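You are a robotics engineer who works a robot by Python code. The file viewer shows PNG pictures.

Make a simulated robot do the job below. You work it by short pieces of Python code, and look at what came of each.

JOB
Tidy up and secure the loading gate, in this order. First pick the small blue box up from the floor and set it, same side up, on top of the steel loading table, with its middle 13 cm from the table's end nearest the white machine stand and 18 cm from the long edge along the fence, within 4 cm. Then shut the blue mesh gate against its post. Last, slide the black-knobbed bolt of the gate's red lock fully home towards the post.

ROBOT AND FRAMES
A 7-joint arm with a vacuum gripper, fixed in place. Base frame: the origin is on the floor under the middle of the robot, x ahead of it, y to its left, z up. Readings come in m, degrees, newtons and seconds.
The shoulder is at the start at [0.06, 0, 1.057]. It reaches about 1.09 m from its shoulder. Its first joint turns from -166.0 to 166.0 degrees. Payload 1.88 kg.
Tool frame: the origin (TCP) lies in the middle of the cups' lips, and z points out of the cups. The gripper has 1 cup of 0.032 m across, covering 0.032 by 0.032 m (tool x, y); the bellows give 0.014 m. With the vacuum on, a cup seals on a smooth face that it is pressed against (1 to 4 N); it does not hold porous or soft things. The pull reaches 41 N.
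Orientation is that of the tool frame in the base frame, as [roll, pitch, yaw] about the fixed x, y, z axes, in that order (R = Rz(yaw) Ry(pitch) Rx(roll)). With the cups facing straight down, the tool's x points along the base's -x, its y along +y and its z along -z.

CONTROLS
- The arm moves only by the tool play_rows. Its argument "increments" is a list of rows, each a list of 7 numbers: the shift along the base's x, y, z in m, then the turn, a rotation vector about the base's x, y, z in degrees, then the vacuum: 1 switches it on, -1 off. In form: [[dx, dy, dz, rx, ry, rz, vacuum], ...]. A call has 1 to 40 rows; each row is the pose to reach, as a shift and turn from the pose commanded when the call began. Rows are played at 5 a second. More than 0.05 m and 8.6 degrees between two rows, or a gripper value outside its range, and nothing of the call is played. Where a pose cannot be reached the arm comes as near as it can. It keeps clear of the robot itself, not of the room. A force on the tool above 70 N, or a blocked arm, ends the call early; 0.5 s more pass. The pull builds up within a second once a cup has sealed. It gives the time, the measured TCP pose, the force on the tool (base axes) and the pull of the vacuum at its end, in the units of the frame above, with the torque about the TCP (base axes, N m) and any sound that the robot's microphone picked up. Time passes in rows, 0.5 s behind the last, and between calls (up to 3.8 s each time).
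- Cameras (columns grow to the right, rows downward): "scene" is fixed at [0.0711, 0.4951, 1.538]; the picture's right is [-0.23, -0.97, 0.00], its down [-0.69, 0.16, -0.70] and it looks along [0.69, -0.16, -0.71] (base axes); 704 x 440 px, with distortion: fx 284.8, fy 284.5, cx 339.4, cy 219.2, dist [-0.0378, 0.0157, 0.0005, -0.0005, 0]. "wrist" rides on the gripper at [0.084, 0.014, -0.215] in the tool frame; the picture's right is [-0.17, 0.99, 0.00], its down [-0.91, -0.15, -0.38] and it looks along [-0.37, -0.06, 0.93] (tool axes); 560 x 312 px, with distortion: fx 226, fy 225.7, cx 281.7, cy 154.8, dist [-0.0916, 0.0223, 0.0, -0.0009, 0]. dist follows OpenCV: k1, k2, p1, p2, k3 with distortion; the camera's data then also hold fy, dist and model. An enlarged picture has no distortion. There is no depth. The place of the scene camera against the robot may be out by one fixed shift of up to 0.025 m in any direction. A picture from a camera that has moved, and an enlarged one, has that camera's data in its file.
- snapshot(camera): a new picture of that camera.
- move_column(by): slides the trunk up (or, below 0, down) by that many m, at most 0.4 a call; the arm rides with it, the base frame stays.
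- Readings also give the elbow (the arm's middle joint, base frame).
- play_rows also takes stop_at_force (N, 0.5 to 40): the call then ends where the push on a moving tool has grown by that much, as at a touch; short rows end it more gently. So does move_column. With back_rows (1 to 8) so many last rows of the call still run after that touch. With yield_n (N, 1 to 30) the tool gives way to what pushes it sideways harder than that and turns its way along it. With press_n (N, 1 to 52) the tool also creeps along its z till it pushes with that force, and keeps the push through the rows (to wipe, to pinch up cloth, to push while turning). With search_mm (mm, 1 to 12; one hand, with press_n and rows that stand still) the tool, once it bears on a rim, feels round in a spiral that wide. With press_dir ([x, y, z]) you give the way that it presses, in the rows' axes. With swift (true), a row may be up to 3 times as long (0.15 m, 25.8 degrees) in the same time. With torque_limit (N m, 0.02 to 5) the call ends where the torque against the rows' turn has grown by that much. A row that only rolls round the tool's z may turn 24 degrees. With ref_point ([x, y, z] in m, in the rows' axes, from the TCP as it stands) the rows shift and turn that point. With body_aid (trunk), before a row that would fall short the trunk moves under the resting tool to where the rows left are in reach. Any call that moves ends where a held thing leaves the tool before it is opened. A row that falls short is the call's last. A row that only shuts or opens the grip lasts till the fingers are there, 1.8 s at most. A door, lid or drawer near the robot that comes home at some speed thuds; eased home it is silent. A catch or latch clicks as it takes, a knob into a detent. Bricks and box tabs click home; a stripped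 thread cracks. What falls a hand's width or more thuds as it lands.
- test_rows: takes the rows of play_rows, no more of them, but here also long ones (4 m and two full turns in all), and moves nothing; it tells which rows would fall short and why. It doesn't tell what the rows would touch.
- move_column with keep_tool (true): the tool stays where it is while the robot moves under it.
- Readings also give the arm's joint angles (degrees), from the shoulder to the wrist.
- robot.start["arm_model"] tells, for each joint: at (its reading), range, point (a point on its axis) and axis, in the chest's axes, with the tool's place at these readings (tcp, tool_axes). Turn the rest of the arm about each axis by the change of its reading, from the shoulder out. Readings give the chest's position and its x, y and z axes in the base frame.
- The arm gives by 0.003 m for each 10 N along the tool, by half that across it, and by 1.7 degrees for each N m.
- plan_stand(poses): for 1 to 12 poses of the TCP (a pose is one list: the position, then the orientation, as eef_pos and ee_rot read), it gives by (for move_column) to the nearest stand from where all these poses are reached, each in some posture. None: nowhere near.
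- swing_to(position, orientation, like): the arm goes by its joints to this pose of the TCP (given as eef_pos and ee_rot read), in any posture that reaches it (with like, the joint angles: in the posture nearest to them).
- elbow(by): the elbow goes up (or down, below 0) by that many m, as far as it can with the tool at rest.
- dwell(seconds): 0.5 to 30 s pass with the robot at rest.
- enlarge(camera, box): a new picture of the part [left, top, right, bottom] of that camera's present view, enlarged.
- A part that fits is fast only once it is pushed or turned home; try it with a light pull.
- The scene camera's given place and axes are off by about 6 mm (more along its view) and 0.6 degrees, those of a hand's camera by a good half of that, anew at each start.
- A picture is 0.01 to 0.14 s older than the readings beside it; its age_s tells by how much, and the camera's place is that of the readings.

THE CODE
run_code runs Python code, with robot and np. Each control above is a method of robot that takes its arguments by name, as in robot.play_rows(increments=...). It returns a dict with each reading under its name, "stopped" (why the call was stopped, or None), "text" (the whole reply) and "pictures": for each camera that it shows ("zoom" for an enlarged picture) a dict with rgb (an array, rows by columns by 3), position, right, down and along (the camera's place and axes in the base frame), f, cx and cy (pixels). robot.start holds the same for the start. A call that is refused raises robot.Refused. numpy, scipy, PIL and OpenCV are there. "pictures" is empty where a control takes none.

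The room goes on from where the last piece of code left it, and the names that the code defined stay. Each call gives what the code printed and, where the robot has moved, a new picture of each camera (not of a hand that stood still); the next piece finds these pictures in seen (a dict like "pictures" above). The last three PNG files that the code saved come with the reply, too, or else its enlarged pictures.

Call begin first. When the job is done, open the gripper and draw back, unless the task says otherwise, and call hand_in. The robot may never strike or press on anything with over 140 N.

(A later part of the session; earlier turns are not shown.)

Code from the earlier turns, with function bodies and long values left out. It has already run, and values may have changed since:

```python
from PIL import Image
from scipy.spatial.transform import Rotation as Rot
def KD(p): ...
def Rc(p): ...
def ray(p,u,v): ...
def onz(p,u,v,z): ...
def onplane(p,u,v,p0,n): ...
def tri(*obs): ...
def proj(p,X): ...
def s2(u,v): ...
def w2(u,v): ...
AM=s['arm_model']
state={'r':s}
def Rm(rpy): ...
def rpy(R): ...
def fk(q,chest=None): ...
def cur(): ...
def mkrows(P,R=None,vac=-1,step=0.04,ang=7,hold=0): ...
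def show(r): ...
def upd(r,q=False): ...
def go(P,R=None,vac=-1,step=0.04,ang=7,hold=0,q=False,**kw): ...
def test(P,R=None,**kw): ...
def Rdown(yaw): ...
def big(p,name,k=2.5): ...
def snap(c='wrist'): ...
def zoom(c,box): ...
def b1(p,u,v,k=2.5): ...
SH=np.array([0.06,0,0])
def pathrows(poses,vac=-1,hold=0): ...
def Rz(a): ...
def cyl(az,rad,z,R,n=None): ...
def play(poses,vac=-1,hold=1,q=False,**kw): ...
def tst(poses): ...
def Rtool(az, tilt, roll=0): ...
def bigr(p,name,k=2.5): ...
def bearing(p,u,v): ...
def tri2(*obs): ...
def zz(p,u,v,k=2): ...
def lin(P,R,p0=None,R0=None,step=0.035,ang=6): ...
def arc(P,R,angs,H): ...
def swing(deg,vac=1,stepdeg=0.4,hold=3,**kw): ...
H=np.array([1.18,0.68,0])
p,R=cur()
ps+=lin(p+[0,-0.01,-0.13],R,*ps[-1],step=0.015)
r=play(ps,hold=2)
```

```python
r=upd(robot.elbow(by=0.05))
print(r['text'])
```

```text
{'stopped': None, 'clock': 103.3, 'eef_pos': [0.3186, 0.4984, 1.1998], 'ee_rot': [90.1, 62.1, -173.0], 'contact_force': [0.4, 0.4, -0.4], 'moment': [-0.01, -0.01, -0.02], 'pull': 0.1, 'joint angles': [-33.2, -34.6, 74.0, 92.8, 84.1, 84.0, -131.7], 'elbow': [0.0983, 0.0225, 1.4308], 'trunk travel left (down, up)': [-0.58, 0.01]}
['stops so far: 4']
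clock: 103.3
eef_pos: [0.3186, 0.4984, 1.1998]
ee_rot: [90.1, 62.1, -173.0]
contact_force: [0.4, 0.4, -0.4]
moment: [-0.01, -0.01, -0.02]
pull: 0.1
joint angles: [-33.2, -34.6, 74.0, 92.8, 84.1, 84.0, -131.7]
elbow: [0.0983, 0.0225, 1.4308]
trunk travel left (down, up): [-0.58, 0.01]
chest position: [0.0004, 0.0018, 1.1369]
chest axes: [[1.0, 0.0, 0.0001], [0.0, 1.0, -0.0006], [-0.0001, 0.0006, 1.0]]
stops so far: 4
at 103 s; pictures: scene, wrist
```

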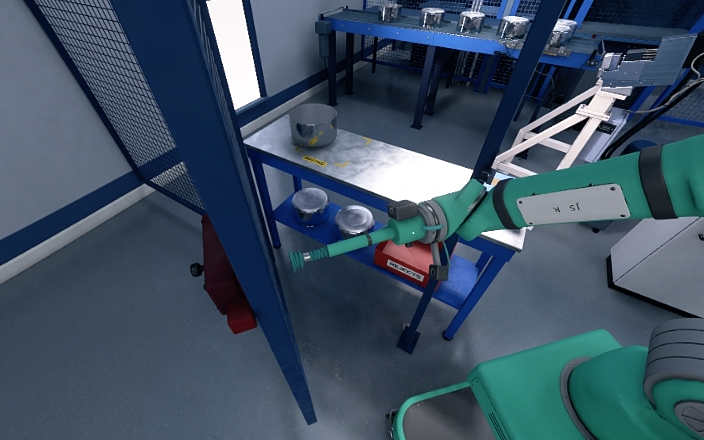

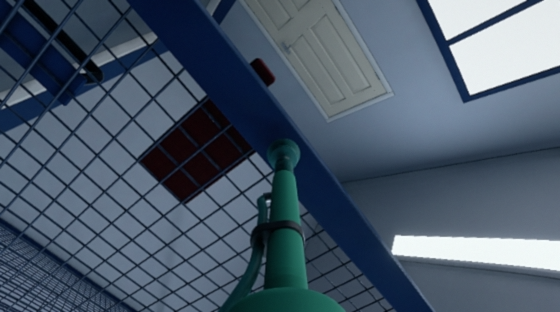

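```python
from scipy.optimize import least_squares
LO=np.array(AM['range'])[:,0];HI=np.array(AM['range'])[:,1]
def ik(P,R,q0,q3=None,chest=None):
    def f(q):
        p,Rr,_=fk(q,chest)
        e=np.r_[(p-P)*1000,Rot.from_matrix(Rr@R.T).as_rotvec()*300]
        return np.r_[e,(q[2]-(q0[2] if q3 is None else q3))*0.2]
    o=least_squares(f,np.clip(q0,LO+1e-3,HI-1e-3),bounds=(LO,HI))
    return o.x,np.linalg.norm(f(o.x)[:6])
p,R=cur();q=np.array(state['r']['joint angles'])
Rt=Rtool(85,50,28);Wr=np.array([0.31,0.24,1.27]);Pt=Wr+0.306*Rt[:,2]
print(Pt)
ps=lin(Pt,Rt,step=0.02,ang=4);tst(ps)
qq=q.copy()
for P_,R_ in ps:
    qq,e=ik(P_,R_,qq);print(qq.round(0),round(e,2),P_)
```

```text
[0.3304 0.4735 1.0733]
every row is in reach
[ -33.  -37.   74.   94.   83.   79. -128.] 0.0 [0.3197 0.4961 1.1883]
[ -34.  -38.   74.   94.   83.   75. -124.] 0.0 [0.3208 0.4939 1.1768]
[ -34.  -40.   74.   95.   81.   70. -119.] 0.0 [0.3218 0.4916 1.1653]
[ -35.  -41.   74.   95.   80.   66. -115.] 0.0 [0.3229 0.4894 1.1538]
[ -36.  -42.   74.   95.   78.   61. -110.] 0.0 [0.324  0.4871 1.1423]
[ -37.  -43.   74.   94.   75.   57. -104.] 0.0 [0.3251 0.4848 1.1308]
[-38. -44.  74.  94.  72.  53. -99.] 0.0 [0.3261 0.4826 1.1193]
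[-39. -44.  74.  93.  69.  49. -92.] 0.0 [0.3272 0.4803 1.1078]
[-41. -45.  74.  93.  64.  46. -85.] 0.0 [0.3283 0.478  1.0963]
[-42. -44.  74.  92.  59.  43. -78.] 0.0 [0.3294 0.4758 1.0848]
[-44. -44.  74.  91.  53.  40. -70.] 0.0 [0.3304 0.4735 1.0733]
at 103 s; pictures: scene, wrist
```

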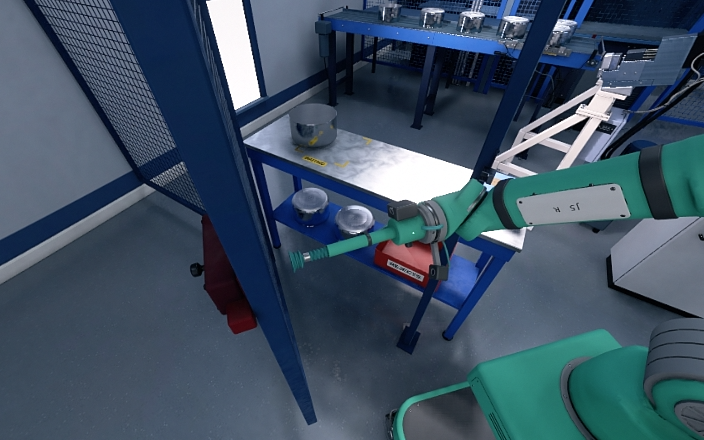

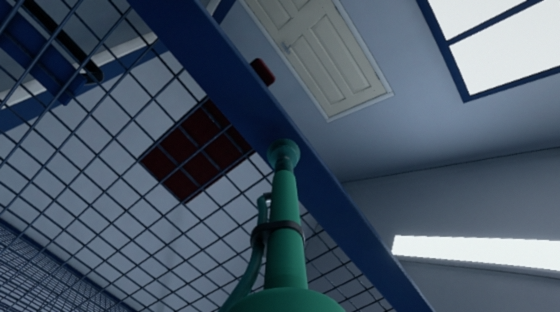

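```python
def wlin(Wt,Rt,p0=None,R0=None,step=0.02,ang=5):
    if p0 is None: p0,R0=cur()
    w0=p0-0.306*R0[:,2]
    return [(w+0.306*R_[:,2],R_) for w,R_ in lin(Wt,Rt,w0,R0,step,ang)]
def sim(ps,q=None):
    qq=np.array(state['r']['joint angles']) if q is None else q
    for P_,R_ in ps:
        qq,e=ik(P_,R_,qq);print(qq.round(0),round(e,2),P_.round(3),(P_-0.306*R_[:,2]).round(3))
    return qq
Rt=Rtool(90,25,28)
ps=wlin([0.39,0.24,1.2],Rt);tst(ps);sim(ps)
r=play(ps,hold=2)
```

```text
every row is in reach
[ -33.  -34.   74.   92.   83.   79. -129.] 0.0 [0.323 0.501 1.175] [0.358 0.198 1.2  ]
[ -34.  -33.   74.   91.   81.   75. -125.] 0.0 [0.328 0.501 1.151] [0.36  0.201 1.2  ]
[ -34.  -33.   74.   91.   79.   70. -122.] 0.0 [0.334 0.5   1.126] [0.363 0.204 1.2  ]
[ -34.  -32.   74.   90.   77.   66. -118.] 0.0 [0.339 0.496 1.102] [0.365 0.208 1.2  ]
[ -34.  -31.   74.   89.   74.   62. -114.] 0.0 [0.344 0.491 1.079] [0.368 0.211 1.2  ]
[ -34.  -31.   74.   88.   70.   59. -109.] 0.0 [0.349 0.484 1.057] [0.37  0.214 1.2  ]
[ -35.  -30.   74.   87.   66.   55. -104.] 0.0 [0.354 0.475 1.036] [0.373 0.217 1.2  ]
[-35. -29.  74.  87.  61.  52. -99.] 0.0 [0.36  0.464 1.015] [0.375 0.221 1.2  ]
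[-35. -29.  74.  86.  56.  50. -93.] 0.0 [0.365 0.452 0.996] [0.378 0.224 1.2  ]
[-35. -28.  74.  85.  50.  48. -87.] 0.0 [0.37  0.438 0.978] [0.38  0.227 1.2  ]
[-35. -27.  74.  84.  43.  46. -81.] 0.0 [0.375 0.422 0.962] [0.383 0.23  1.2  ]
[-36. -27.  74.  83.  36.  45. -75.] 0.0 [0.38  0.406 0.947] [0.385 0.234 1.2  ]
[-36. -26.  74.  83.  29.  45. -68.] 0.0 [0.385 0.388 0.934] [0.388 0.237 1.2  ]
[-36. -25.  74.  82.  21.  45. -62.] 0.0 [0.39  0.369 0.923] [0.39 0.24 1.2 ]
{'stopped': None, 'clock': 107.4, 'eef_pos': [0.3907, 0.3696, 0.9221], 'ee_rot': [167.6, 22.2, -120.1], 'contact_force': [-0.1, 0.3, 1.0], 'moment': [-0.05, 0.01, 0.0], 'pull': 0.1, 'joint angles': [-35.8, -10.0, 49.8, 98.4, 29.9, 38.0, -68.3], 'elbow': [0.1592, 0.0749, 1.4597], 'trunk travel left (down, up)': [-0.58, 0.01]}
['mean force: [-0.07, -0.01, -0.11]', "joints allow a turn about the tool's z of: [250.0, -110.0]", 'stops so far: 4']
at 107 s; pictures: scene, wrist
```

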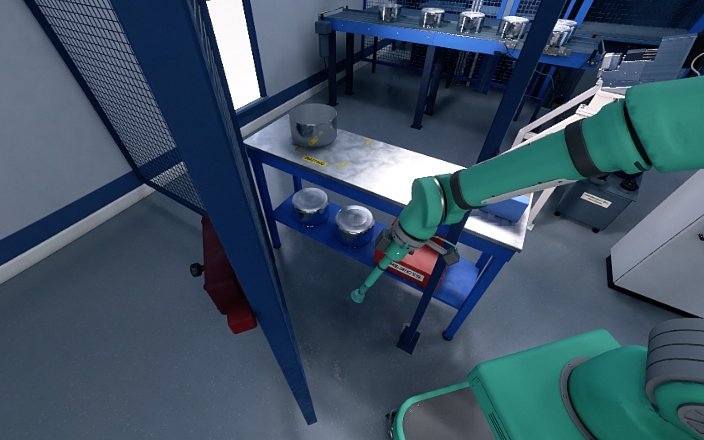

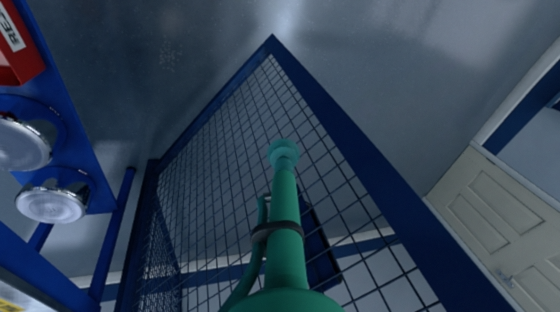

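```python
Rg=Rtool(97.4,90,28);Pc=np.array([0.3172,0.53,1.0])
Pp=Pc-0.045*Rg[:,2]
ps=wlin(Pp-0.306*Rg[:,2],Rg)
ps2=lin(Pc,Rg,*ps[-1]);ps3=arc(Pc,Rg,np.arange(1,9,1.),H)
tst(ps+ps2+ps3);sim(ps+ps2+ps3)
```

```text
every row is in reach
[-35.  -9.  50. 100.  42.  37. -80.] 0.0 [0.386 0.387 0.919] [0.389 0.235 1.185]
[-35.  -7.  50. 101.  53.  37. -91.] 0.0 [0.381 0.404 0.918] [0.387 0.231 1.17 ]
[ -35.   -6.   50.  102.   63.   39. -102.] 0.0 [0.376 0.42  0.919] [0.385 0.227 1.156]
[ -34.   -4.   50.  102.   72.   42. -113.] 0.0 [0.371 0.434 0.921] [0.383 0.223 1.142]
[ -34.   -3.   50.  103.   78.   47. -122.] 0.0 [0.367 0.447 0.925] [0.381 0.219 1.128]
[ -34.   -1.   50.  104.   83.   52. -130.] 0.0 [0.362 0.458 0.93 ] [0.379 0.215 1.114]
[ -33.    1.   50.  104.   86.   57. -137.] 0.0 [0.357 0.468 0.936] [0.377 0.21  1.099]
[ -33.    3.   50.  105.   88.   63. -143.] 0.0 [0.352 0.476 0.943] [0.375 0.206 1.085]
[ -33.    5.   50.  105.   89.   69. -149.] 0.0 [0.347 0.483 0.951] [0.373 0.202 1.071]
[ -32.    7.   50.  105.   89.   76. -155.] 0.0 [0.342 0.487 0.96 ] [0.371 0.198 1.057]
[ -32.    9.   50.  105.   88.   83. -160.] 0.0 [0.337 0.49  0.969] [0.369 0.194 1.043]
[ -32.   12.   50.  105.   86.   90. -166.] 0.0 [0.332 0.49  0.979] [0.366 0.19  1.028]
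[ -31.   14.   50.  105.   84.   97. -171.] 0.0 [0.328 0.489 0.99 ] [0.364 0.186 1.014]
[ -31.    8.   62.   97.   81.  102. -172.] 0.46 [0.323 0.485 1.   ] [0.362 0.182 1.   ]
[ -34.    9.   62.   96.   85.  101. -171.] 0.0 [0.32  0.508 1.   ] [0.36  0.204 1.   ]
[ -37.   10.   62.   94.   89.   99. -169.] 0.0 [0.317 0.53  1.   ] [0.357 0.227 1.   ]
[ -35.   10.   62.   94.   85.  100. -170.] 0.0 [0.32  0.515 1.   ] [0.365 0.212 1.   ]
[ -32.   10.   62.   94.   81.  102. -170.] 0.0 [0.323 0.5   1.   ] [0.373 0.198 1.   ]
[ -30.   10.   62.   94.   77.  103. -170.] 0.0 [0.326 0.485 1.   ] [0.381 0.184 1.   ]
[ -27.   10.   62.   94.   73.  104. -170.] 0.0 [0.33 0.47 1.  ] [0.39 0.17 1.  ]
[ -25.   10.   62.   93.   69.  105. -170.] 0.0 [0.334 0.455 1.   ] [0.399 0.157 1.   ]
[ -22.   10.   62.   93.   65.  106. -170.] 0.0 [0.338 0.441 1.   ] [0.409 0.143 1.   ]
[ -20.   10.   62.   92.   61.  107. -170.] 0.0 [0.342 0.426 1.   ] [0.418 0.13  1.   ]
[ -17.   11.   62.   91.   57.  109. -170.] 0.0 [0.346 0.411 1.   ] [0.428 0.116 1.   ]
at 107 s; pictures: scene, wrist
```

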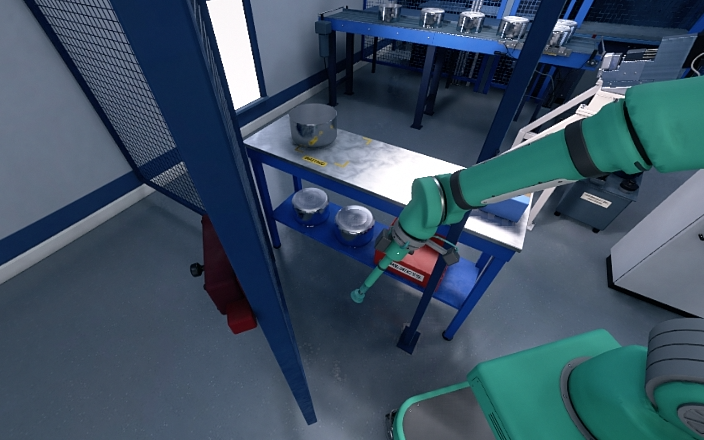

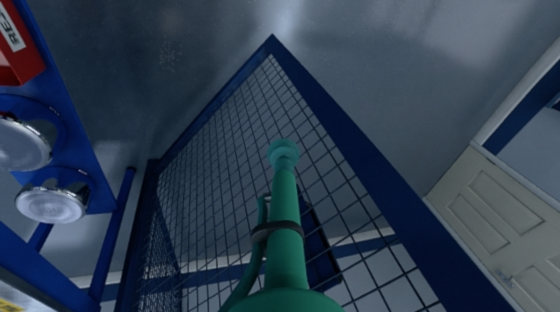

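```python
Rg=Rtool(97.4,90,110);Pc=np.array([0.3172,0.53,1.05])
Pp=Pc-0.045*Rg[:,2]
ps=wlin(Pp-0.306*Rg[:,2],Rg,ang=6)
ps2=lin(Pc,Rg,*ps[-1]);ps3=arc(Pc,Rg,np.arange(1,9,1.),H)
t=robot.test_rows(increments=pathrows(ps+ps2+ps3))['text'];print(t)
sim(ps[::3]+ps2+ps3[::2])
if t.startswith('every') and max(P[1] for P,_ in ps)<0.5:
    r=play(ps,hold=2)
    W14=snap();Image.fromarray((255*(W14['rgb']/255.)**0.6).astype(np.uint8)).resize((1400,780),Image.LANCZOS).save('b.png')
```

```text
every row is in reach
[-35.  -9.  50.  99.  37.  40. -72.] 0.0 [0.374 0.38  0.921] [0.389 0.236 1.19 ]
[-35.  -7.  50. 102.  52.  48. -79.] 0.0 [0.33  0.412 0.927] [0.384 0.226 1.164]
[-34.  -4.  50. 104.  63.  59. -84.] 0.0 [0.301 0.441 0.947] [0.379 0.215 1.138]
[-33.  -1.  50. 105.  71.  71. -86.] 0.0 [0.288 0.466 0.975] [0.374 0.205 1.111]
[-32.   2.  50. 107.  77.  83. -88.] 0.0 [0.292 0.481 1.008] [0.369 0.195 1.085]
[-31.   6.  50. 107.  80.  97. -88.] 0.0 [0.313 0.486 1.04 ] [0.364 0.185 1.059]
[-34.   8.  50. 106.  85. 100. -86.] 0.0 [0.32  0.508 1.05 ] [0.36  0.204 1.05 ]
[-37.   9.  50. 104.  89.  98. -85.] 0.0 [0.317 0.53  1.05 ] [0.357 0.227 1.05 ]
[-35.   9.  50. 104.  85.  99. -85.] 0.0 [0.32  0.515 1.05 ] [0.365 0.212 1.05 ]
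[-30.   9.  50. 105.  77. 102. -85.] 0.0 [0.326 0.485 1.05 ] [0.381 0.184 1.05 ]
[-25.   9.  50. 104.  69. 104. -86.] 0.0 [0.334 0.455 1.05 ] [0.399 0.157 1.05 ]
[-20.   9.  50. 103.  61. 107. -86.] 0.0 [0.342 0.426 1.05 ] [0.418 0.13  1.05 ]
{'stopped': None, 'clock': 111.4, 'eef_pos': [0.3229, 0.4847, 1.0514], 'ee_rot': [90.2, -20.5, -172.5], 'contact_force': [0.5, -0.4, 0.7], 'moment': [0.01, -0.04, -0.03], 'pull': 0.0, 'joint angles': [-30.8, -5.4, 67.3, 96.4, 81.9, 97.8, -79.3], 'elbow': [0.209, 0.0887, 1.3931], 'trunk travel left (down, up)': [-0.58, 0.01]}
['mean force: [0.56, -0.17, 0.56]', "joints allow a turn about the tool's z of: [260.0, -100.0]", 'stops so far: 4']
at 111 s; pictures: scene, wrist, b.png
```

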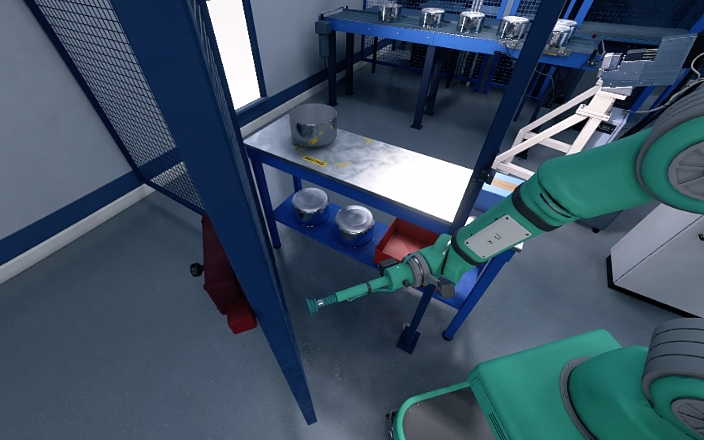

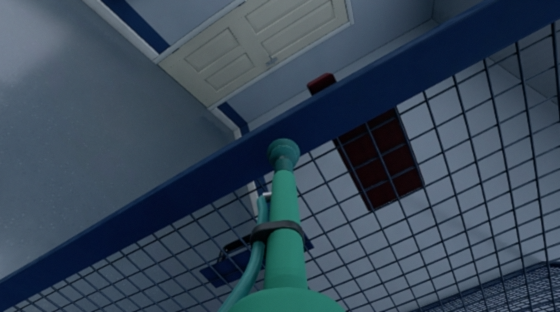

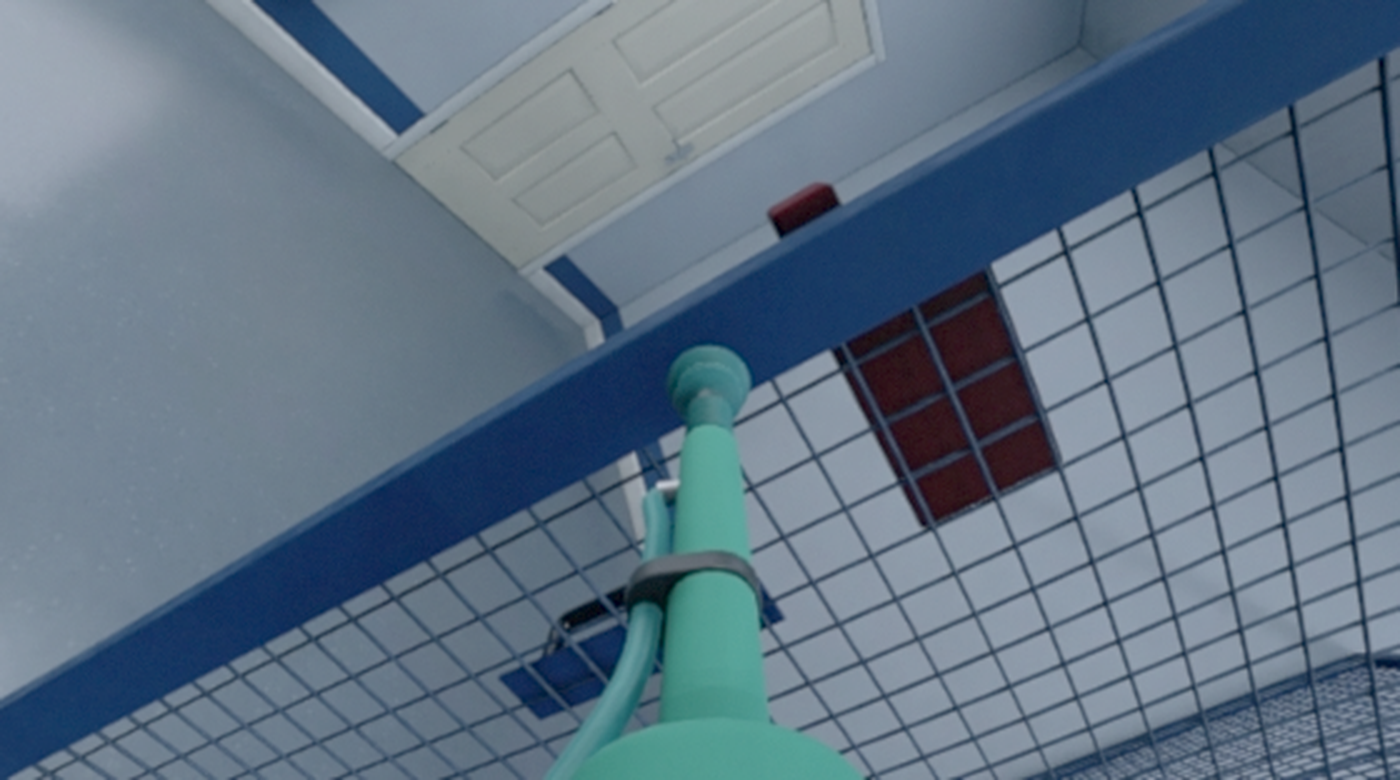

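```python
print(proj(W14,Pc)*2.5,[onplane(*b1(W14,*uv),Pc,Rg[:,2]) for uv in [(755,386),(700,305)]])
r=go(Pc-0.012*Rg[:,2],Rg,step=0.012,hold=2)
r=go(Pc+0.02*Rg[:,2],None,vac=1,step=0.002,stop_at_force=4)
r=upd(robot.dwell(seconds=1.0))
def rep(r):
    p,R=cur();F=np.array(r.get('mean force',r['contact_force']))
    print(r['stopped'],p,'az',round(np.degrees(np.arctan2(R[1,2],R[0,2])),2),'F tool',(R.T@F).round(1),r['moment'],r['pull'],r['joint angles'],r['chest position'])
    return F
if r['pull']>30:
    for i in range(2):
        r=swing(2.5);F=rep(r)
        if r['stopped'] or r['pull']<30 or np.linalg.norm(F)>12: break
```

```text
[[706.0914 351.3294]] [array([0.3441, 0.5335, 1.0618]), array([0.2957, 0.5272, 1.0588])]
{'stopped': None, 'clock': 112.6, 'eef_pos': [0.3188, 0.5188, 1.0506], 'ee_rot': [89.9, -19.8, -172.4], 'contact_force': [0.0, 0.5, 0.1], 'moment': [-0.01, 0.01, -0.01], 'pull': 0.0, 'joint angles': [-35.6, -3.0, 66.6, 93.9, 87.3, 95.5, -79.0], 'elbow': [0.2089, 0.1084, 1.3883], 'trunk travel left (down, up)': [-0.58, 0.01]}
['mean force: [0.28, 0.58, -0.13]', "joints allow a turn about the tool's z of: [260.0, -100.0]", 'stops so far: 4']
{'stopped': "stopped in row 5: the force on the tool changed by as much as was asked; the commanded pose now lies on the row's line, as far along as the tool got", 'clock': 114.0, 'eef_pos': [0.3174, 0.5234, 1.0492], 'ee_rot': [89.9, -19.8, -172.3], 'contact_force': [-0.9, -0.5, 0.6], 'moment': [-0.05, -0.01, -0.04], 'pull': 40.8, 'joint angles': [-36.6, -2.6, 66.4, 93.5, 88.4, 94.9, -78.8], 'elbow': [0.2087, 0.1117, 1.3889], 'trunk travel left (down, up)': [-0.58, 0.01]}
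["joints allow a turn about the tool's z of: [260.0, -100.0]", 'stops so far: 4', "stopped in row 5: the force on the tool changed by as much as was asked; the commanded pose now lies on the row's line, as far along as the tool got"]
{'stopped': None, 'clock': 115.0, 'eef_pos': [0.3173, 0.5239, 1.0492], 'ee_rot': [89.9, -19.8, -172.3], 'contact_force': [-2.0, -0.6, -0.3], 'moment': [-0.03, -0.08, -0.01], 'pull': 40.7, 'joint angles': [-36.6, -2.5, 66.4, 93.5, 88.5, 94.9, -78.8], 'elbow': [0.2087, 0.1117, 1.3889], 'trunk travel left (down, up)': [-0.58, 0.01]}
['mean force: [-1.45, -0.54, -0.29]', 'stops so far: 4']
None [0.3246 0.4855 1.0481] az 100.1 F tool [ 2.5 -1.2 -1.3] [0.0, -0.01, -0.03] 40.9 [-30.3, -3.2, 67.1, 93.5, 78.5, 99.0, -79.3] [0.0005, -0.0013, 1.1358]
None [0.3347 0.4496 1.0493] az 102.23 F tool [-0.9  0.3  0.4] [-0.01, -0.04, 0.0] 41.2 [-24.2, -3.2, 67.5, 92.6, 68.9, 103.2, -79.9] [0.0009, -0.0012, 1.1358]
at 120 s; pictures: scene, wrist
```

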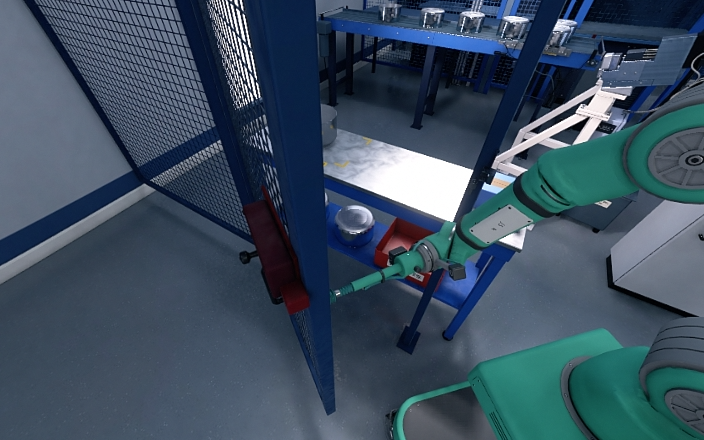

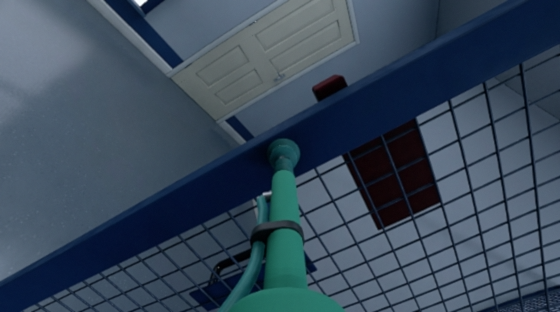

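```python
S15=snap('scene')
r=upd(robot.play_rows(increments=[[0,0,0,0,0,0,-1]]*6),True);rep(r)
Pg,Rg=cur()
r=go(Pg-0.02*Rg[:,2]+[-0.008,0,0],None,step=0.005,hold=1)
p,R=cur()
ps=wlin([0.37,0.14,1.2],Rtool(102,45,90),ang=5)
ps+=wlin([0.385,0.125,1.36],Rtool(102,0,80),*ps[-1],ang=5)
tst(ps);sim(ps[::2]+ps[-1:])
```

```text
None [0.3348 0.4499 1.0491] az 102.23 F tool [-0.3 -0.2 -0.4] [0.04, 0.0, 0.0] 0.0 [-23.9, -3.2, 67.5, 92.6, 68.5, 103.4, -79.9] [0.0, 0.0007, 1.1369]
{'stopped': None, 'clock': 123.5, 'eef_pos': [0.3315, 0.4308, 1.0497], 'ee_rot': [89.8, -19.9, -167.8], 'contact_force': [-0.8, 1.1, 0.1], 'moment': [-0.01, -0.02, 0.01], 'pull': 0.0, 'joint angles': [-21.3, -4.8, 68.2, 94.3, 65.5, 104.9, -81.3], 'elbow': [0.2261, 0.0642, 1.3914], 'trunk travel left (down, up)': [-0.58, 0.01]}
["joints allow a turn about the tool's z of: [270.0, -100.0]", 'stops so far: 4']
every row is in reach
[-22.  -8.  68.  95.  66.  99. -78.] 0.0 [0.325 0.43  1.041] [0.393 0.132 1.064]
[-22. -13.  68.  97.  65.  88. -72.] 0.0 [0.317 0.423 1.024] [0.388 0.134 1.094]
[-23. -19.  68.  98.  62.  79. -66.] 0.0 [0.313 0.41  1.008] [0.383 0.136 1.124]
[-23. -25.  68.  99.  57.  71. -59.] 0.0 [0.315 0.391 0.995] [0.378 0.137 1.155]
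[-24. -30.  68.  99.  49.  64. -51.] 0.0 [0.32  0.366 0.986] [0.373 0.139 1.185]
[-24. -34.  68.  98.  37.  62. -41.] 0.0 [0.328 0.333 0.983] [0.372 0.139 1.216]
[-23. -38.  68.  96.  22.  64. -33.] 0.0 [0.337 0.291 0.987] [0.374 0.136 1.248]
[-23. -41.  68.  94.   8.  68. -27.] 0.0 [0.348 0.246 0.997] [0.378 0.132 1.28 ]
[-22. -43.  68.  91.  -6.  74. -25.] 0.0 [0.361 0.198 1.014] [0.38  0.13  1.312]
[-21. -45.  68.  87. -18.  81. -25.] 0.0 [0.377 0.15  1.039] [0.384 0.126 1.344]
[-21. -45.  68.  86. -25.  85. -26.] 0.0 [0.385 0.125 1.054] [0.385 0.125 1.36 ]
at 123 s; pictures: scene, wrist
```

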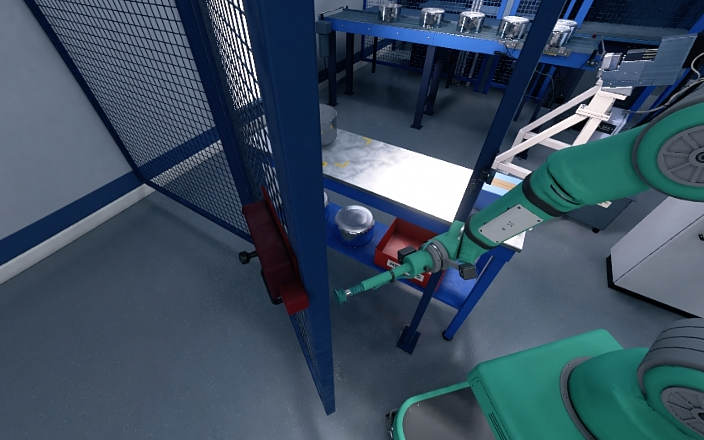

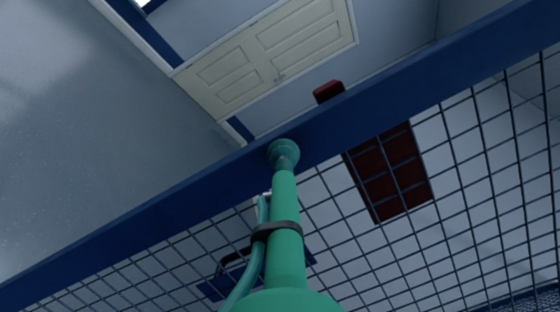

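```python
ps=wlin([0.39,0.14,1.12],Rtool(100,55,90),ang=5)
ps+=wlin([0.38,0.19,1.22],Rtool(90,15,70),*ps[-1],ang=5)
tst(ps)
print(max((Rz(-12.5)@(P-Pg))[1] for P,_ in ps))
r=play(ps,hold=2)
r=upd(robot.elbow(by=0.06))
```

```text
every row is in reach
-0.017525246715094044
{'stopped': None, 'clock': 127.6, 'eef_pos': [0.3796, 0.2687, 0.9249], 'ee_rot': [165.7, 4.9, -160.8], 'contact_force': [-0.3, -0.2, 0.1], 'moment': [-0.03, -0.02, 0.0], 'pull': 0.1, 'joint angles': [-30.5, -10.6, 39.4, 110.8, 12.5, 40.6, -18.1], 'elbow': [0.1432, 0.0513, 1.4874], 'trunk travel left (down, up)': [-0.58, 0.01]}
['mean force: [0.3, 0.18, 0.33]', "joints allow a turn about the tool's z of: [190.0, -150.0]", 'stops so far: 4']
{'stopped': None, 'clock': 129.1, 'eef_pos': [0.3795, 0.2691, 0.925], 'ee_rot': [165.8, 4.9, -160.8], 'contact_force': [0.5, 0.0, -0.9], 'moment': [0.01, 0.0, -0.01], 'pull': 0.1, 'joint angles': [-30.6, -10.6, 39.4, 110.8, 12.5, 40.6, -18.0], 'elbow': [0.1432, 0.0513, 1.4874], 'trunk travel left (down, up)': [-0.58, 0.01]}
['out of reach, approached as far as the arm can: row 1', 'stops so far: 4']
at 129 s; pictures: scene, wrist
```

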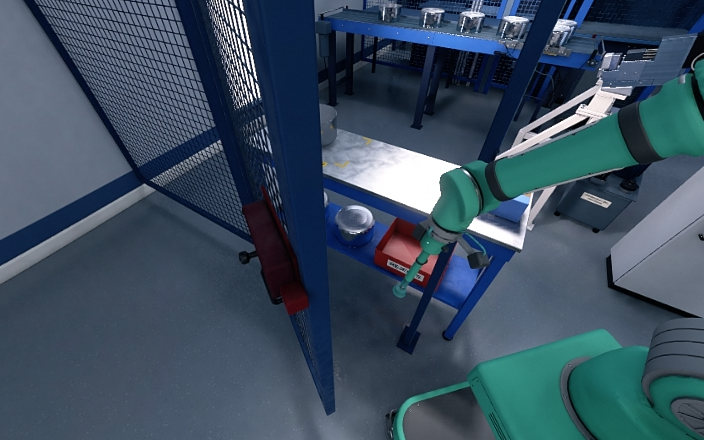

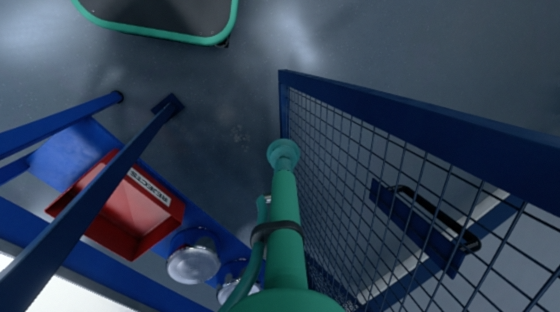

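```python
ps=wlin(SH+Rz(35)@[0.335,0,1.43],Rdown(35),step=0.025);tst(ps)
r=play(ps,hold=2)
if not r['stopped'] and r['joint angles'][1]>-30:
    ps=cyl(92,0.335,1.124,Rdown(92));tst(ps)
    r=play(ps,hold=2)
```

```text
every row is in reach
{'stopped': None, 'clock': 132.1, 'eef_pos': [0.3347, 0.1916, 1.1218], 'ee_rot': [-179.7, -0.2, -144.8], 'contact_force': [0.7, -0.2, 0.1], 'moment': [-0.01, 0.0, 0.02], 'pull': 0.1, 'joint angles': [-35.1, -20.6, 18.9, 111.8, -24.3, 83.1, -24.1], 'elbow': [0.0273, -0.0212, 1.5234], 'trunk travel left (down, up)': [-0.58, 0.01]}
['mean force: [0.12, -0.27, 0.14]', "joints allow a turn about the tool's z of: [190.0, -140.0]", 'stops so far: 4']
every row is in reach
{'stopped': None, 'clock': 135.2, 'eef_pos': [0.049, 0.3352, 1.1258], 'ee_rot': [-180.0, -0.2, -87.8], 'contact_force': [-0.1, 0.2, 0.1], 'moment': [0.01, 0.04, -0.04], 'pull': 0.0, 'joint angles': [-92.0, -20.7, 18.6, 111.7, -24.2, 83.6, -24.2], 'elbow': [0.0607, -0.0373, 1.5225], 'trunk travel left (down, up)': [-0.58, 0.01]}
['mean force: [-0.08, 0.01, -0.1]', "joints allow a turn about the tool's z of: [200.0, -140.0]", 'stops so far: 4']
at 135 s; pictures: scene, wrist
```

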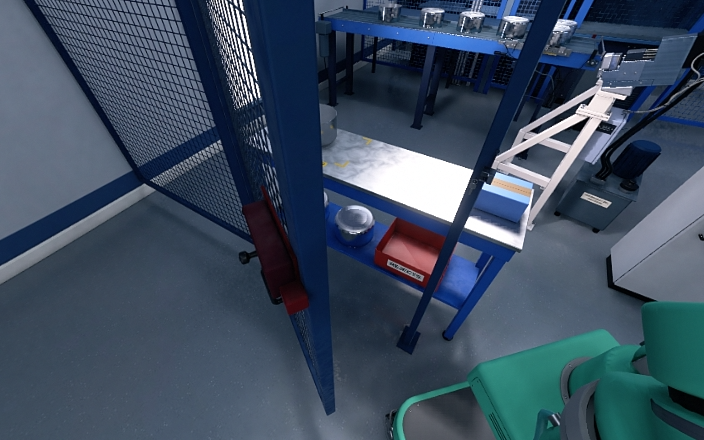

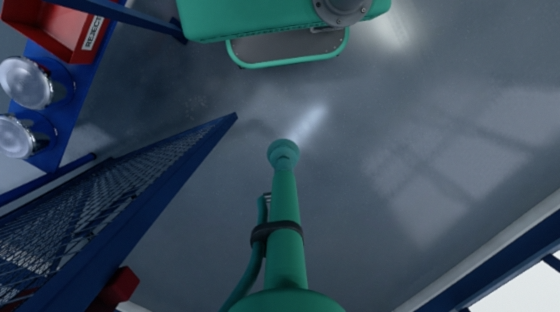

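```python
TH0=12.3
def gate(th):
    # outer-face centre of the stile, outward normal, direction to the hinge
    c0=Pg*[1,1,0]+0.04*(Rz(TH0)@[0,1,0])
    return H+Rz(th-TH0)@(c0-H),Rz(th)@[0,1,0],Rz(th)@[1,0,0]
def pushpose(th,rel,tilt,roll,z=1.0,gap=0.0):
    c,n,u=gate(th);R=Rtool(th+rel,tilt,roll);a=R[:,2]
    m=-n-a*np.dot(-n,a);k=np.linalg.norm(m)
    off=0.016*m/k if k>0.05 else 0*m
    return c+[0,0,z]+gap*n-off,R
for th in (12.3,30,45): print(gate(th))
for roll in (-150,-90,-45,0):
    P1,R1=pushpose(TH0,-42,62,roll,gap=0.06)
    w1=P1-0.306*R1[:,2]
    ps=wlin([0.03,0.56,1.33],Rtool(-30,10,-110),step=0.04,ang=7)
    ps+=wlin(w1,R1,*ps[-1],step=0.04,ang=8)
    n0=len(ps)
    ps+=[pushpose(th,-42-(th-TH0)*0.9,62+(th-TH0)*0.4,roll) for th in np.linspace(TH0,45.5,12)]
    print(roll,w1,len(ps));tst(ps)
    if roll==-90: sim(ps[::2])
```

```text
(array([0.3263, 0.489 , 0.    ]), array([-0.213,  0.977,  0.   ]), array([0.977, 0.213, 0.   ]))
(array([0.4248, 0.2385, 0.    ]), array([-0.5  ,  0.866,  0.   ]), array([0.866, 0.5  , 0.   ]))
(array([0.5648, 0.058 , 0.    ]), array([-0.7071,  0.7071,  0.    ]), array([0.7071, 0.7071, 0.    ]))
-150 [0.0836 0.6957 1.1382] 28
every row is in reach
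-90 [0.0836 0.6957 1.1382] 26
every row is in reach
[-92. -15.  19. 109. -25.  81. -21.] 0.0 [0.053 0.364 1.111] [0.046 0.368 1.417]
[-92.  -5.  19. 102. -26.  79. -15.] 0.0 [0.061 0.421 1.083] [0.041 0.432 1.388]
[-93.   6.  19.  93. -29.  79. -10.] 0.0 [0.069 0.478 1.055] [0.035 0.496 1.359]
[-93.  16.  19.  82. -32.  82.  -7.] 0.0 [0.076 0.533 1.029] [0.03 0.56 1.33]
[-91.  25.  19.  77. -48.  87.   1.] 0.0 [0.162 0.544 0.998] [0.045 0.599 1.275]
[-90.  34.  19.  70. -65.  96.   5.] 0.0 [0.236 0.551 0.985] [0.061 0.638 1.22 ]
[-89.  44.  19.  60. -82. 110.   4.] 0.0 [0.295 0.558 0.988] [0.076 0.676 1.166]
[-87.  41.  19.  71. -87. 109.  12.] 0.0 [0.331 0.503 0.994] [0.096 0.637 1.138]
[-84.  32.  19.  91. -87. 100.  24.] 0.0 [0.356 0.414 0.994] [0.114 0.549 1.126]
[-80.  26.  19. 107. -91.  93.  34.] 0.0 [0.389 0.329 0.993] [0.142 0.463 1.114]
[-72.  22.  19. 120. -99.  88.  44.] 0.0 [0.432 0.247 0.993] [0.179 0.381 1.101]
[ -61.   20.   19.  129. -112.   85.   52.] 0.0 [0.483 0.17  0.992] [0.225 0.303 1.088]
[ -46.   21.   19.  133. -130.   86.   58.] 0.0 [0.542 0.098 0.991] [0.279 0.231 1.075]
-45 [0.0836 0.6957 1.1382] 30
every row is in reach
0 [0.0836 0.6957 1.1382] 34
every row is in reach
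at 135 s; pictures: scene, wrist
```

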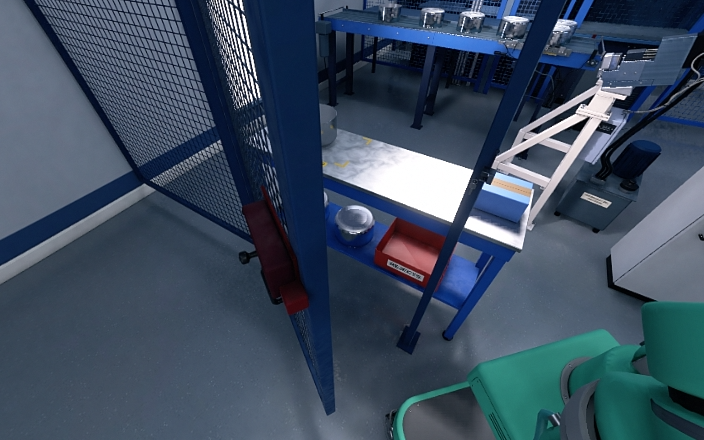

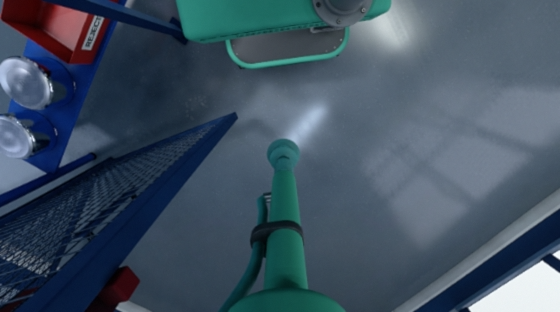

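```python
ROLL=-160
P1,R1=pushpose(TH0,-42,62,ROLL,gap=0.06);w1=P1-0.306*R1[:,2]
ps=wlin([0.03,0.56,1.33],Rtool(-30,10,-140),step=0.03,ang=6)
ps+=wlin(w1,R1,*ps[-1],step=0.03,ang=5)
tst(ps)
c,n,u=gate(TH0)
print([(round((P-c)@n,2),round((P-c)@u,2)) for P,_ in ps])
r=play(ps,hold=2)
def bright(p,name,g=0.6,size=None):
    im=Image.fromarray((255*(p['rgb']/255.)**g).astype(np.uint8))
    im.resize(size or ((1400,780) if im.width==560 else (1408,2*im.height)),Image.LANCZOS).save(name)
W16=snap();bright(W16,'b.png')
```

```text
every row is in reach
[(np.float64(-0.07), np.float64(-0.3)), (np.float64(-0.05), np.float64(-0.29)), (np.float64(-0.03), np.float64(-0.28)), (np.float64(-0.01), np.float64(-0.27)), (np.float64(0.01), np.float64(-0.27)), (np.float64(0.03), np.float64(-0.26)), (np.float64(0.05), np.float64(-0.25)), (np.float64(0.08), np.float64(-0.24)), (np.float64(0.1), np.float64(-0.24)), (np.float64(0.09), np.float64(-0.21)), (np.float64(0.08), np.float64(-0.19)), (np.float64(0.08), np.float64(-0.17)), (np.float64(0.07), np.float64(-0.15)), (np.float64(0.07), np.float64(-0.13)), (np.float64(0.06), np.float64(-0.11)), (np.float64(0.06), np.float64(-0.09)), (np.float64(0.06), np.float64(-0.07)), (np.float64(0.06), np.float64(-0.05)), (np.float64(0.06), np.float64(-0.03)), (np.float64(0.07), np.float64(-0.01)), (np.float64(0.07), np.float64(0.01))]
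{'stopped': None, 'clock': 139.9, 'eef_pos': [0.3153, 0.5631, 0.9949], 'ee_rot': [-147.4, -56.0, -67.4], 'contact_force': [0.4, 0.0, 0.4], 'moment': [-0.02, -0.03, 0.02], 'pull': 0.1, 'joint angles': [-88.2, 53.1, 8.9, 60.7, -90.7, 117.1, -67.5], 'elbow': [0.0715, 0.3534, 1.3134], 'trunk travel left (down, up)': [-0.58, 0.01]}
['mean force: [0.31, 0.06, 0.16]', "joints allow a turn about the tool's z of: [260.0, -100.0]", 'stops so far: 4']
at 140 s; pictures: scene, wrist, b.png
```

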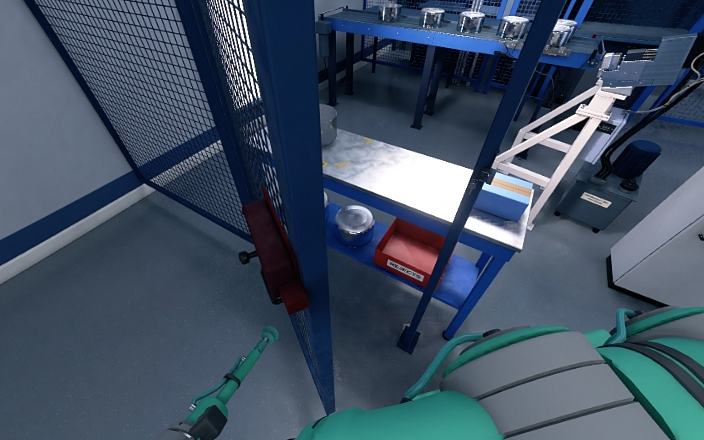

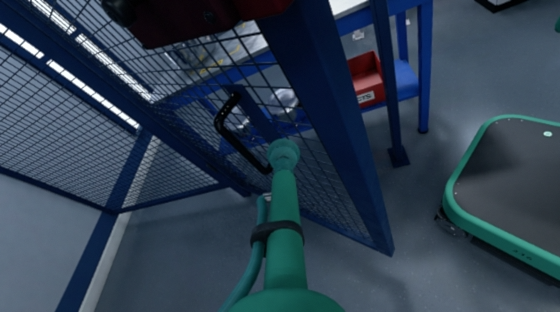

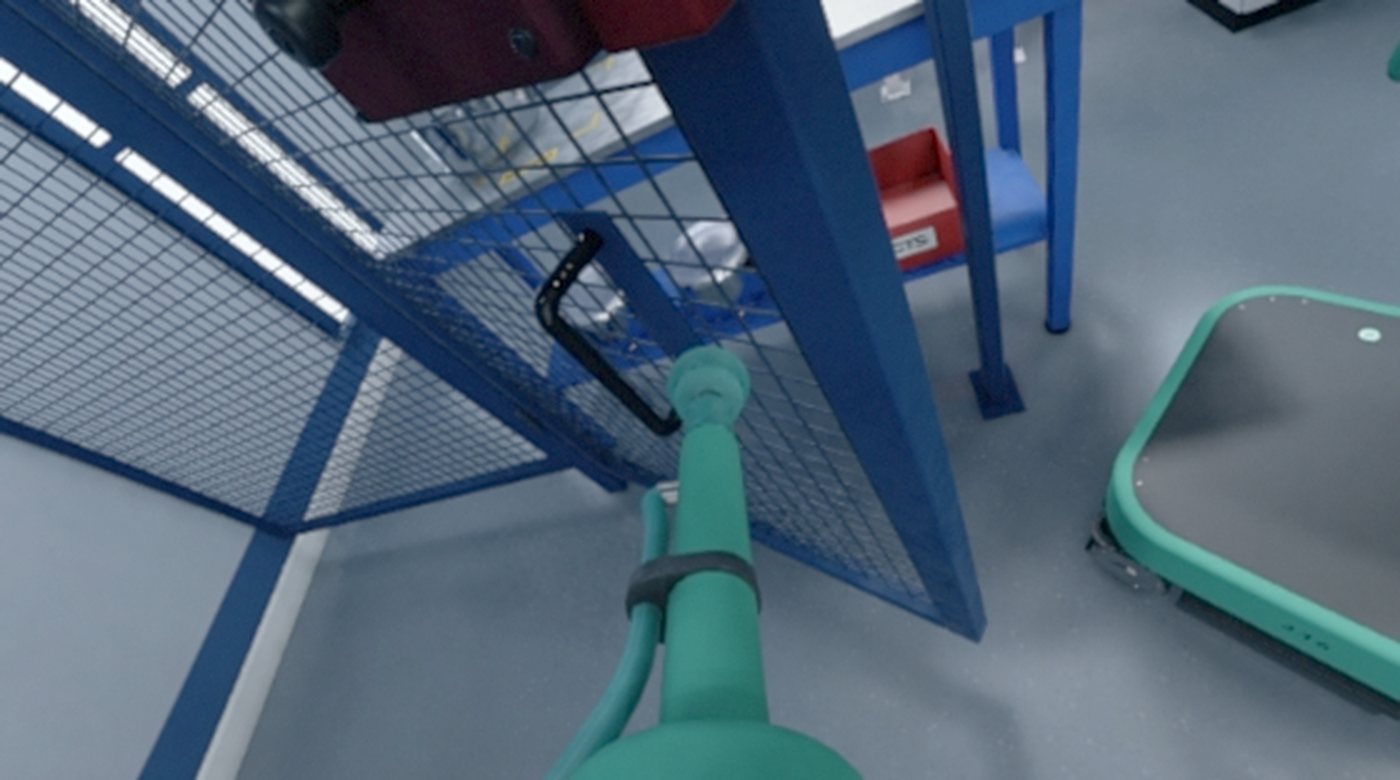

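```python
c,n,u=gate(TH0)
for uv in [(700,170),(790,325),(800,165),(865,325)]:
    X=onplane(*b1(W16,*uv),c,n);print(round((X-c)@u,4),X[2])
def pp(th,gap=0.0):
    return pushpose(th,-42-(th-TH0)*1.2,62+(th-TH0)*0.6,ROLL,gap=gap)
r=play(lin(*pp(TH0,0.008),step=0.012),hold=1,q=True);rep(r)
ps=[pp(th) for th in np.arange(TH0-0.25,22.1,0.3)]
r=play(ps,hold=3,q=True,stop_at_force=15);rep(r)
W17=snap();bright(W17,'b.png')
```

```text
0.0311 1.0383082350866253
0.0273 0.9310555034285557
-0.0193 1.0397684670526244
-0.0212 0.9434205995707778
None [0.3311 0.5107 0.9939] az -29.44 F tool [-1. -0.  0.] [0.0, 0.03, -0.01] 0.1 [-86.7, 43.2, 14.6, 72.2, -87.4, 109.3, -58.4] [-0.0003, 0.0013, 1.1367]
None [0.376  0.3603 0.9924] az -31.73 F tool [-0.1 -0.1 -0.2] [-0.02, -0.02, 0.02] 0.0 [-81.6, 26.5, 25.1, 94.7, -89.8, 100.4, -41.5] [-0.0001, 0.001, 1.1367]
at 150 s; pictures: scene, wrist, b.png
```

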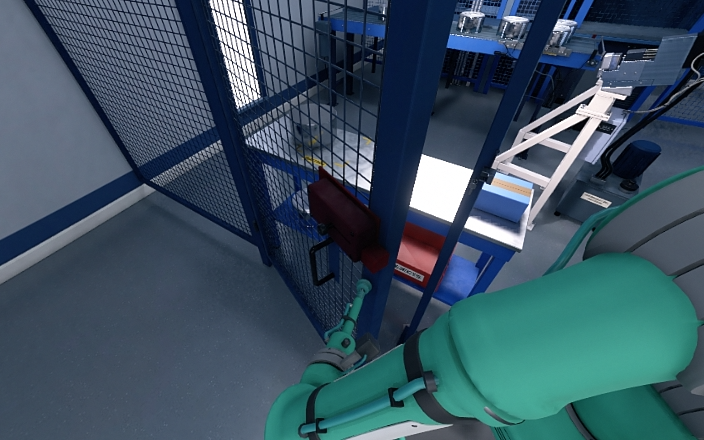

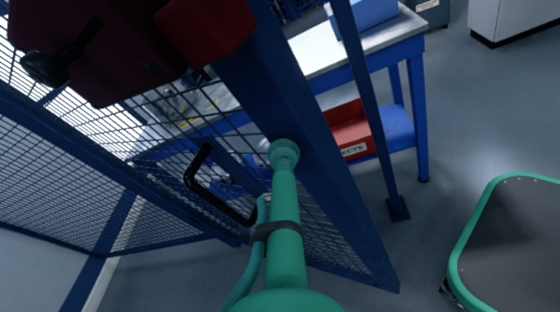

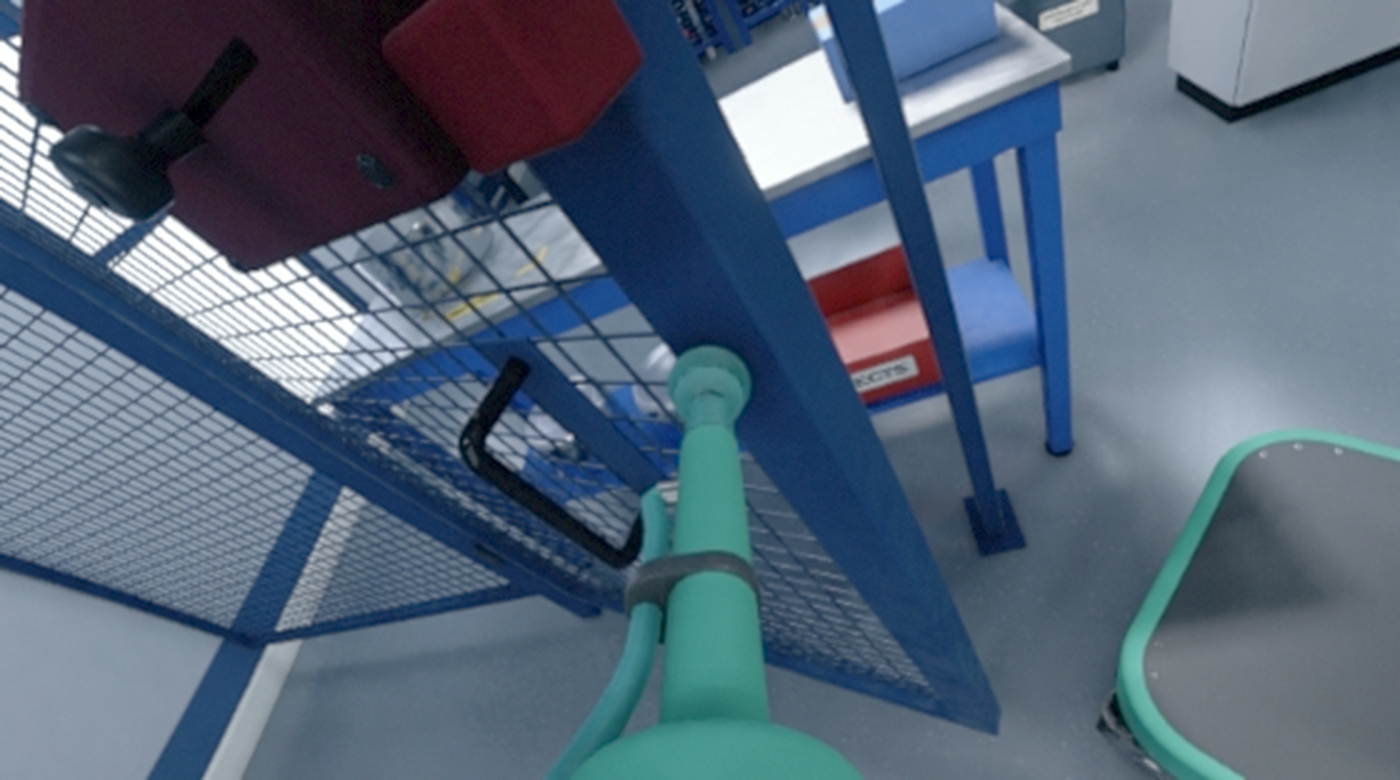

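```python
ps=[pp(th) for th in np.arange(22.3,30.1,0.3)]
r=play(ps,hold=1,q=True,stop_at_force=12);rep(r)
if not r['stopped']:
    ps=[pp(th) for th in np.arange(30.4,38.1,0.3)]
    r=play(ps,hold=3,q=True,stop_at_force=12);rep(r)
W18=snap();bright(W18,'b.png')
Z18=zoom('scene',[380,110,540,260]);bright(Z18,'a.png')
```

```text
None [0.4313 0.2521 0.993 ] az -33.37 F tool [-0.4 -0.7  0.3] [0.02, 0.01, -0.04] 0.0 [-72.8, 19.3, 31.0, 106.5, -97.7, 96.3, -32.0] [0.0002, 0.0023, 1.1366]
None [0.4987 0.1498 0.991 ] az -34.78 F tool [-0.1  0.1  0.2] [0.0, 0.0, 0.0] 0.2 [-58.8, 16.0, 35.8, 113.0, -111.2, 93.8, -23.5] [0.0004, 0.0022, 1.1366]
at 161 s; pictures: scene, wrist, b.png, a.png
```

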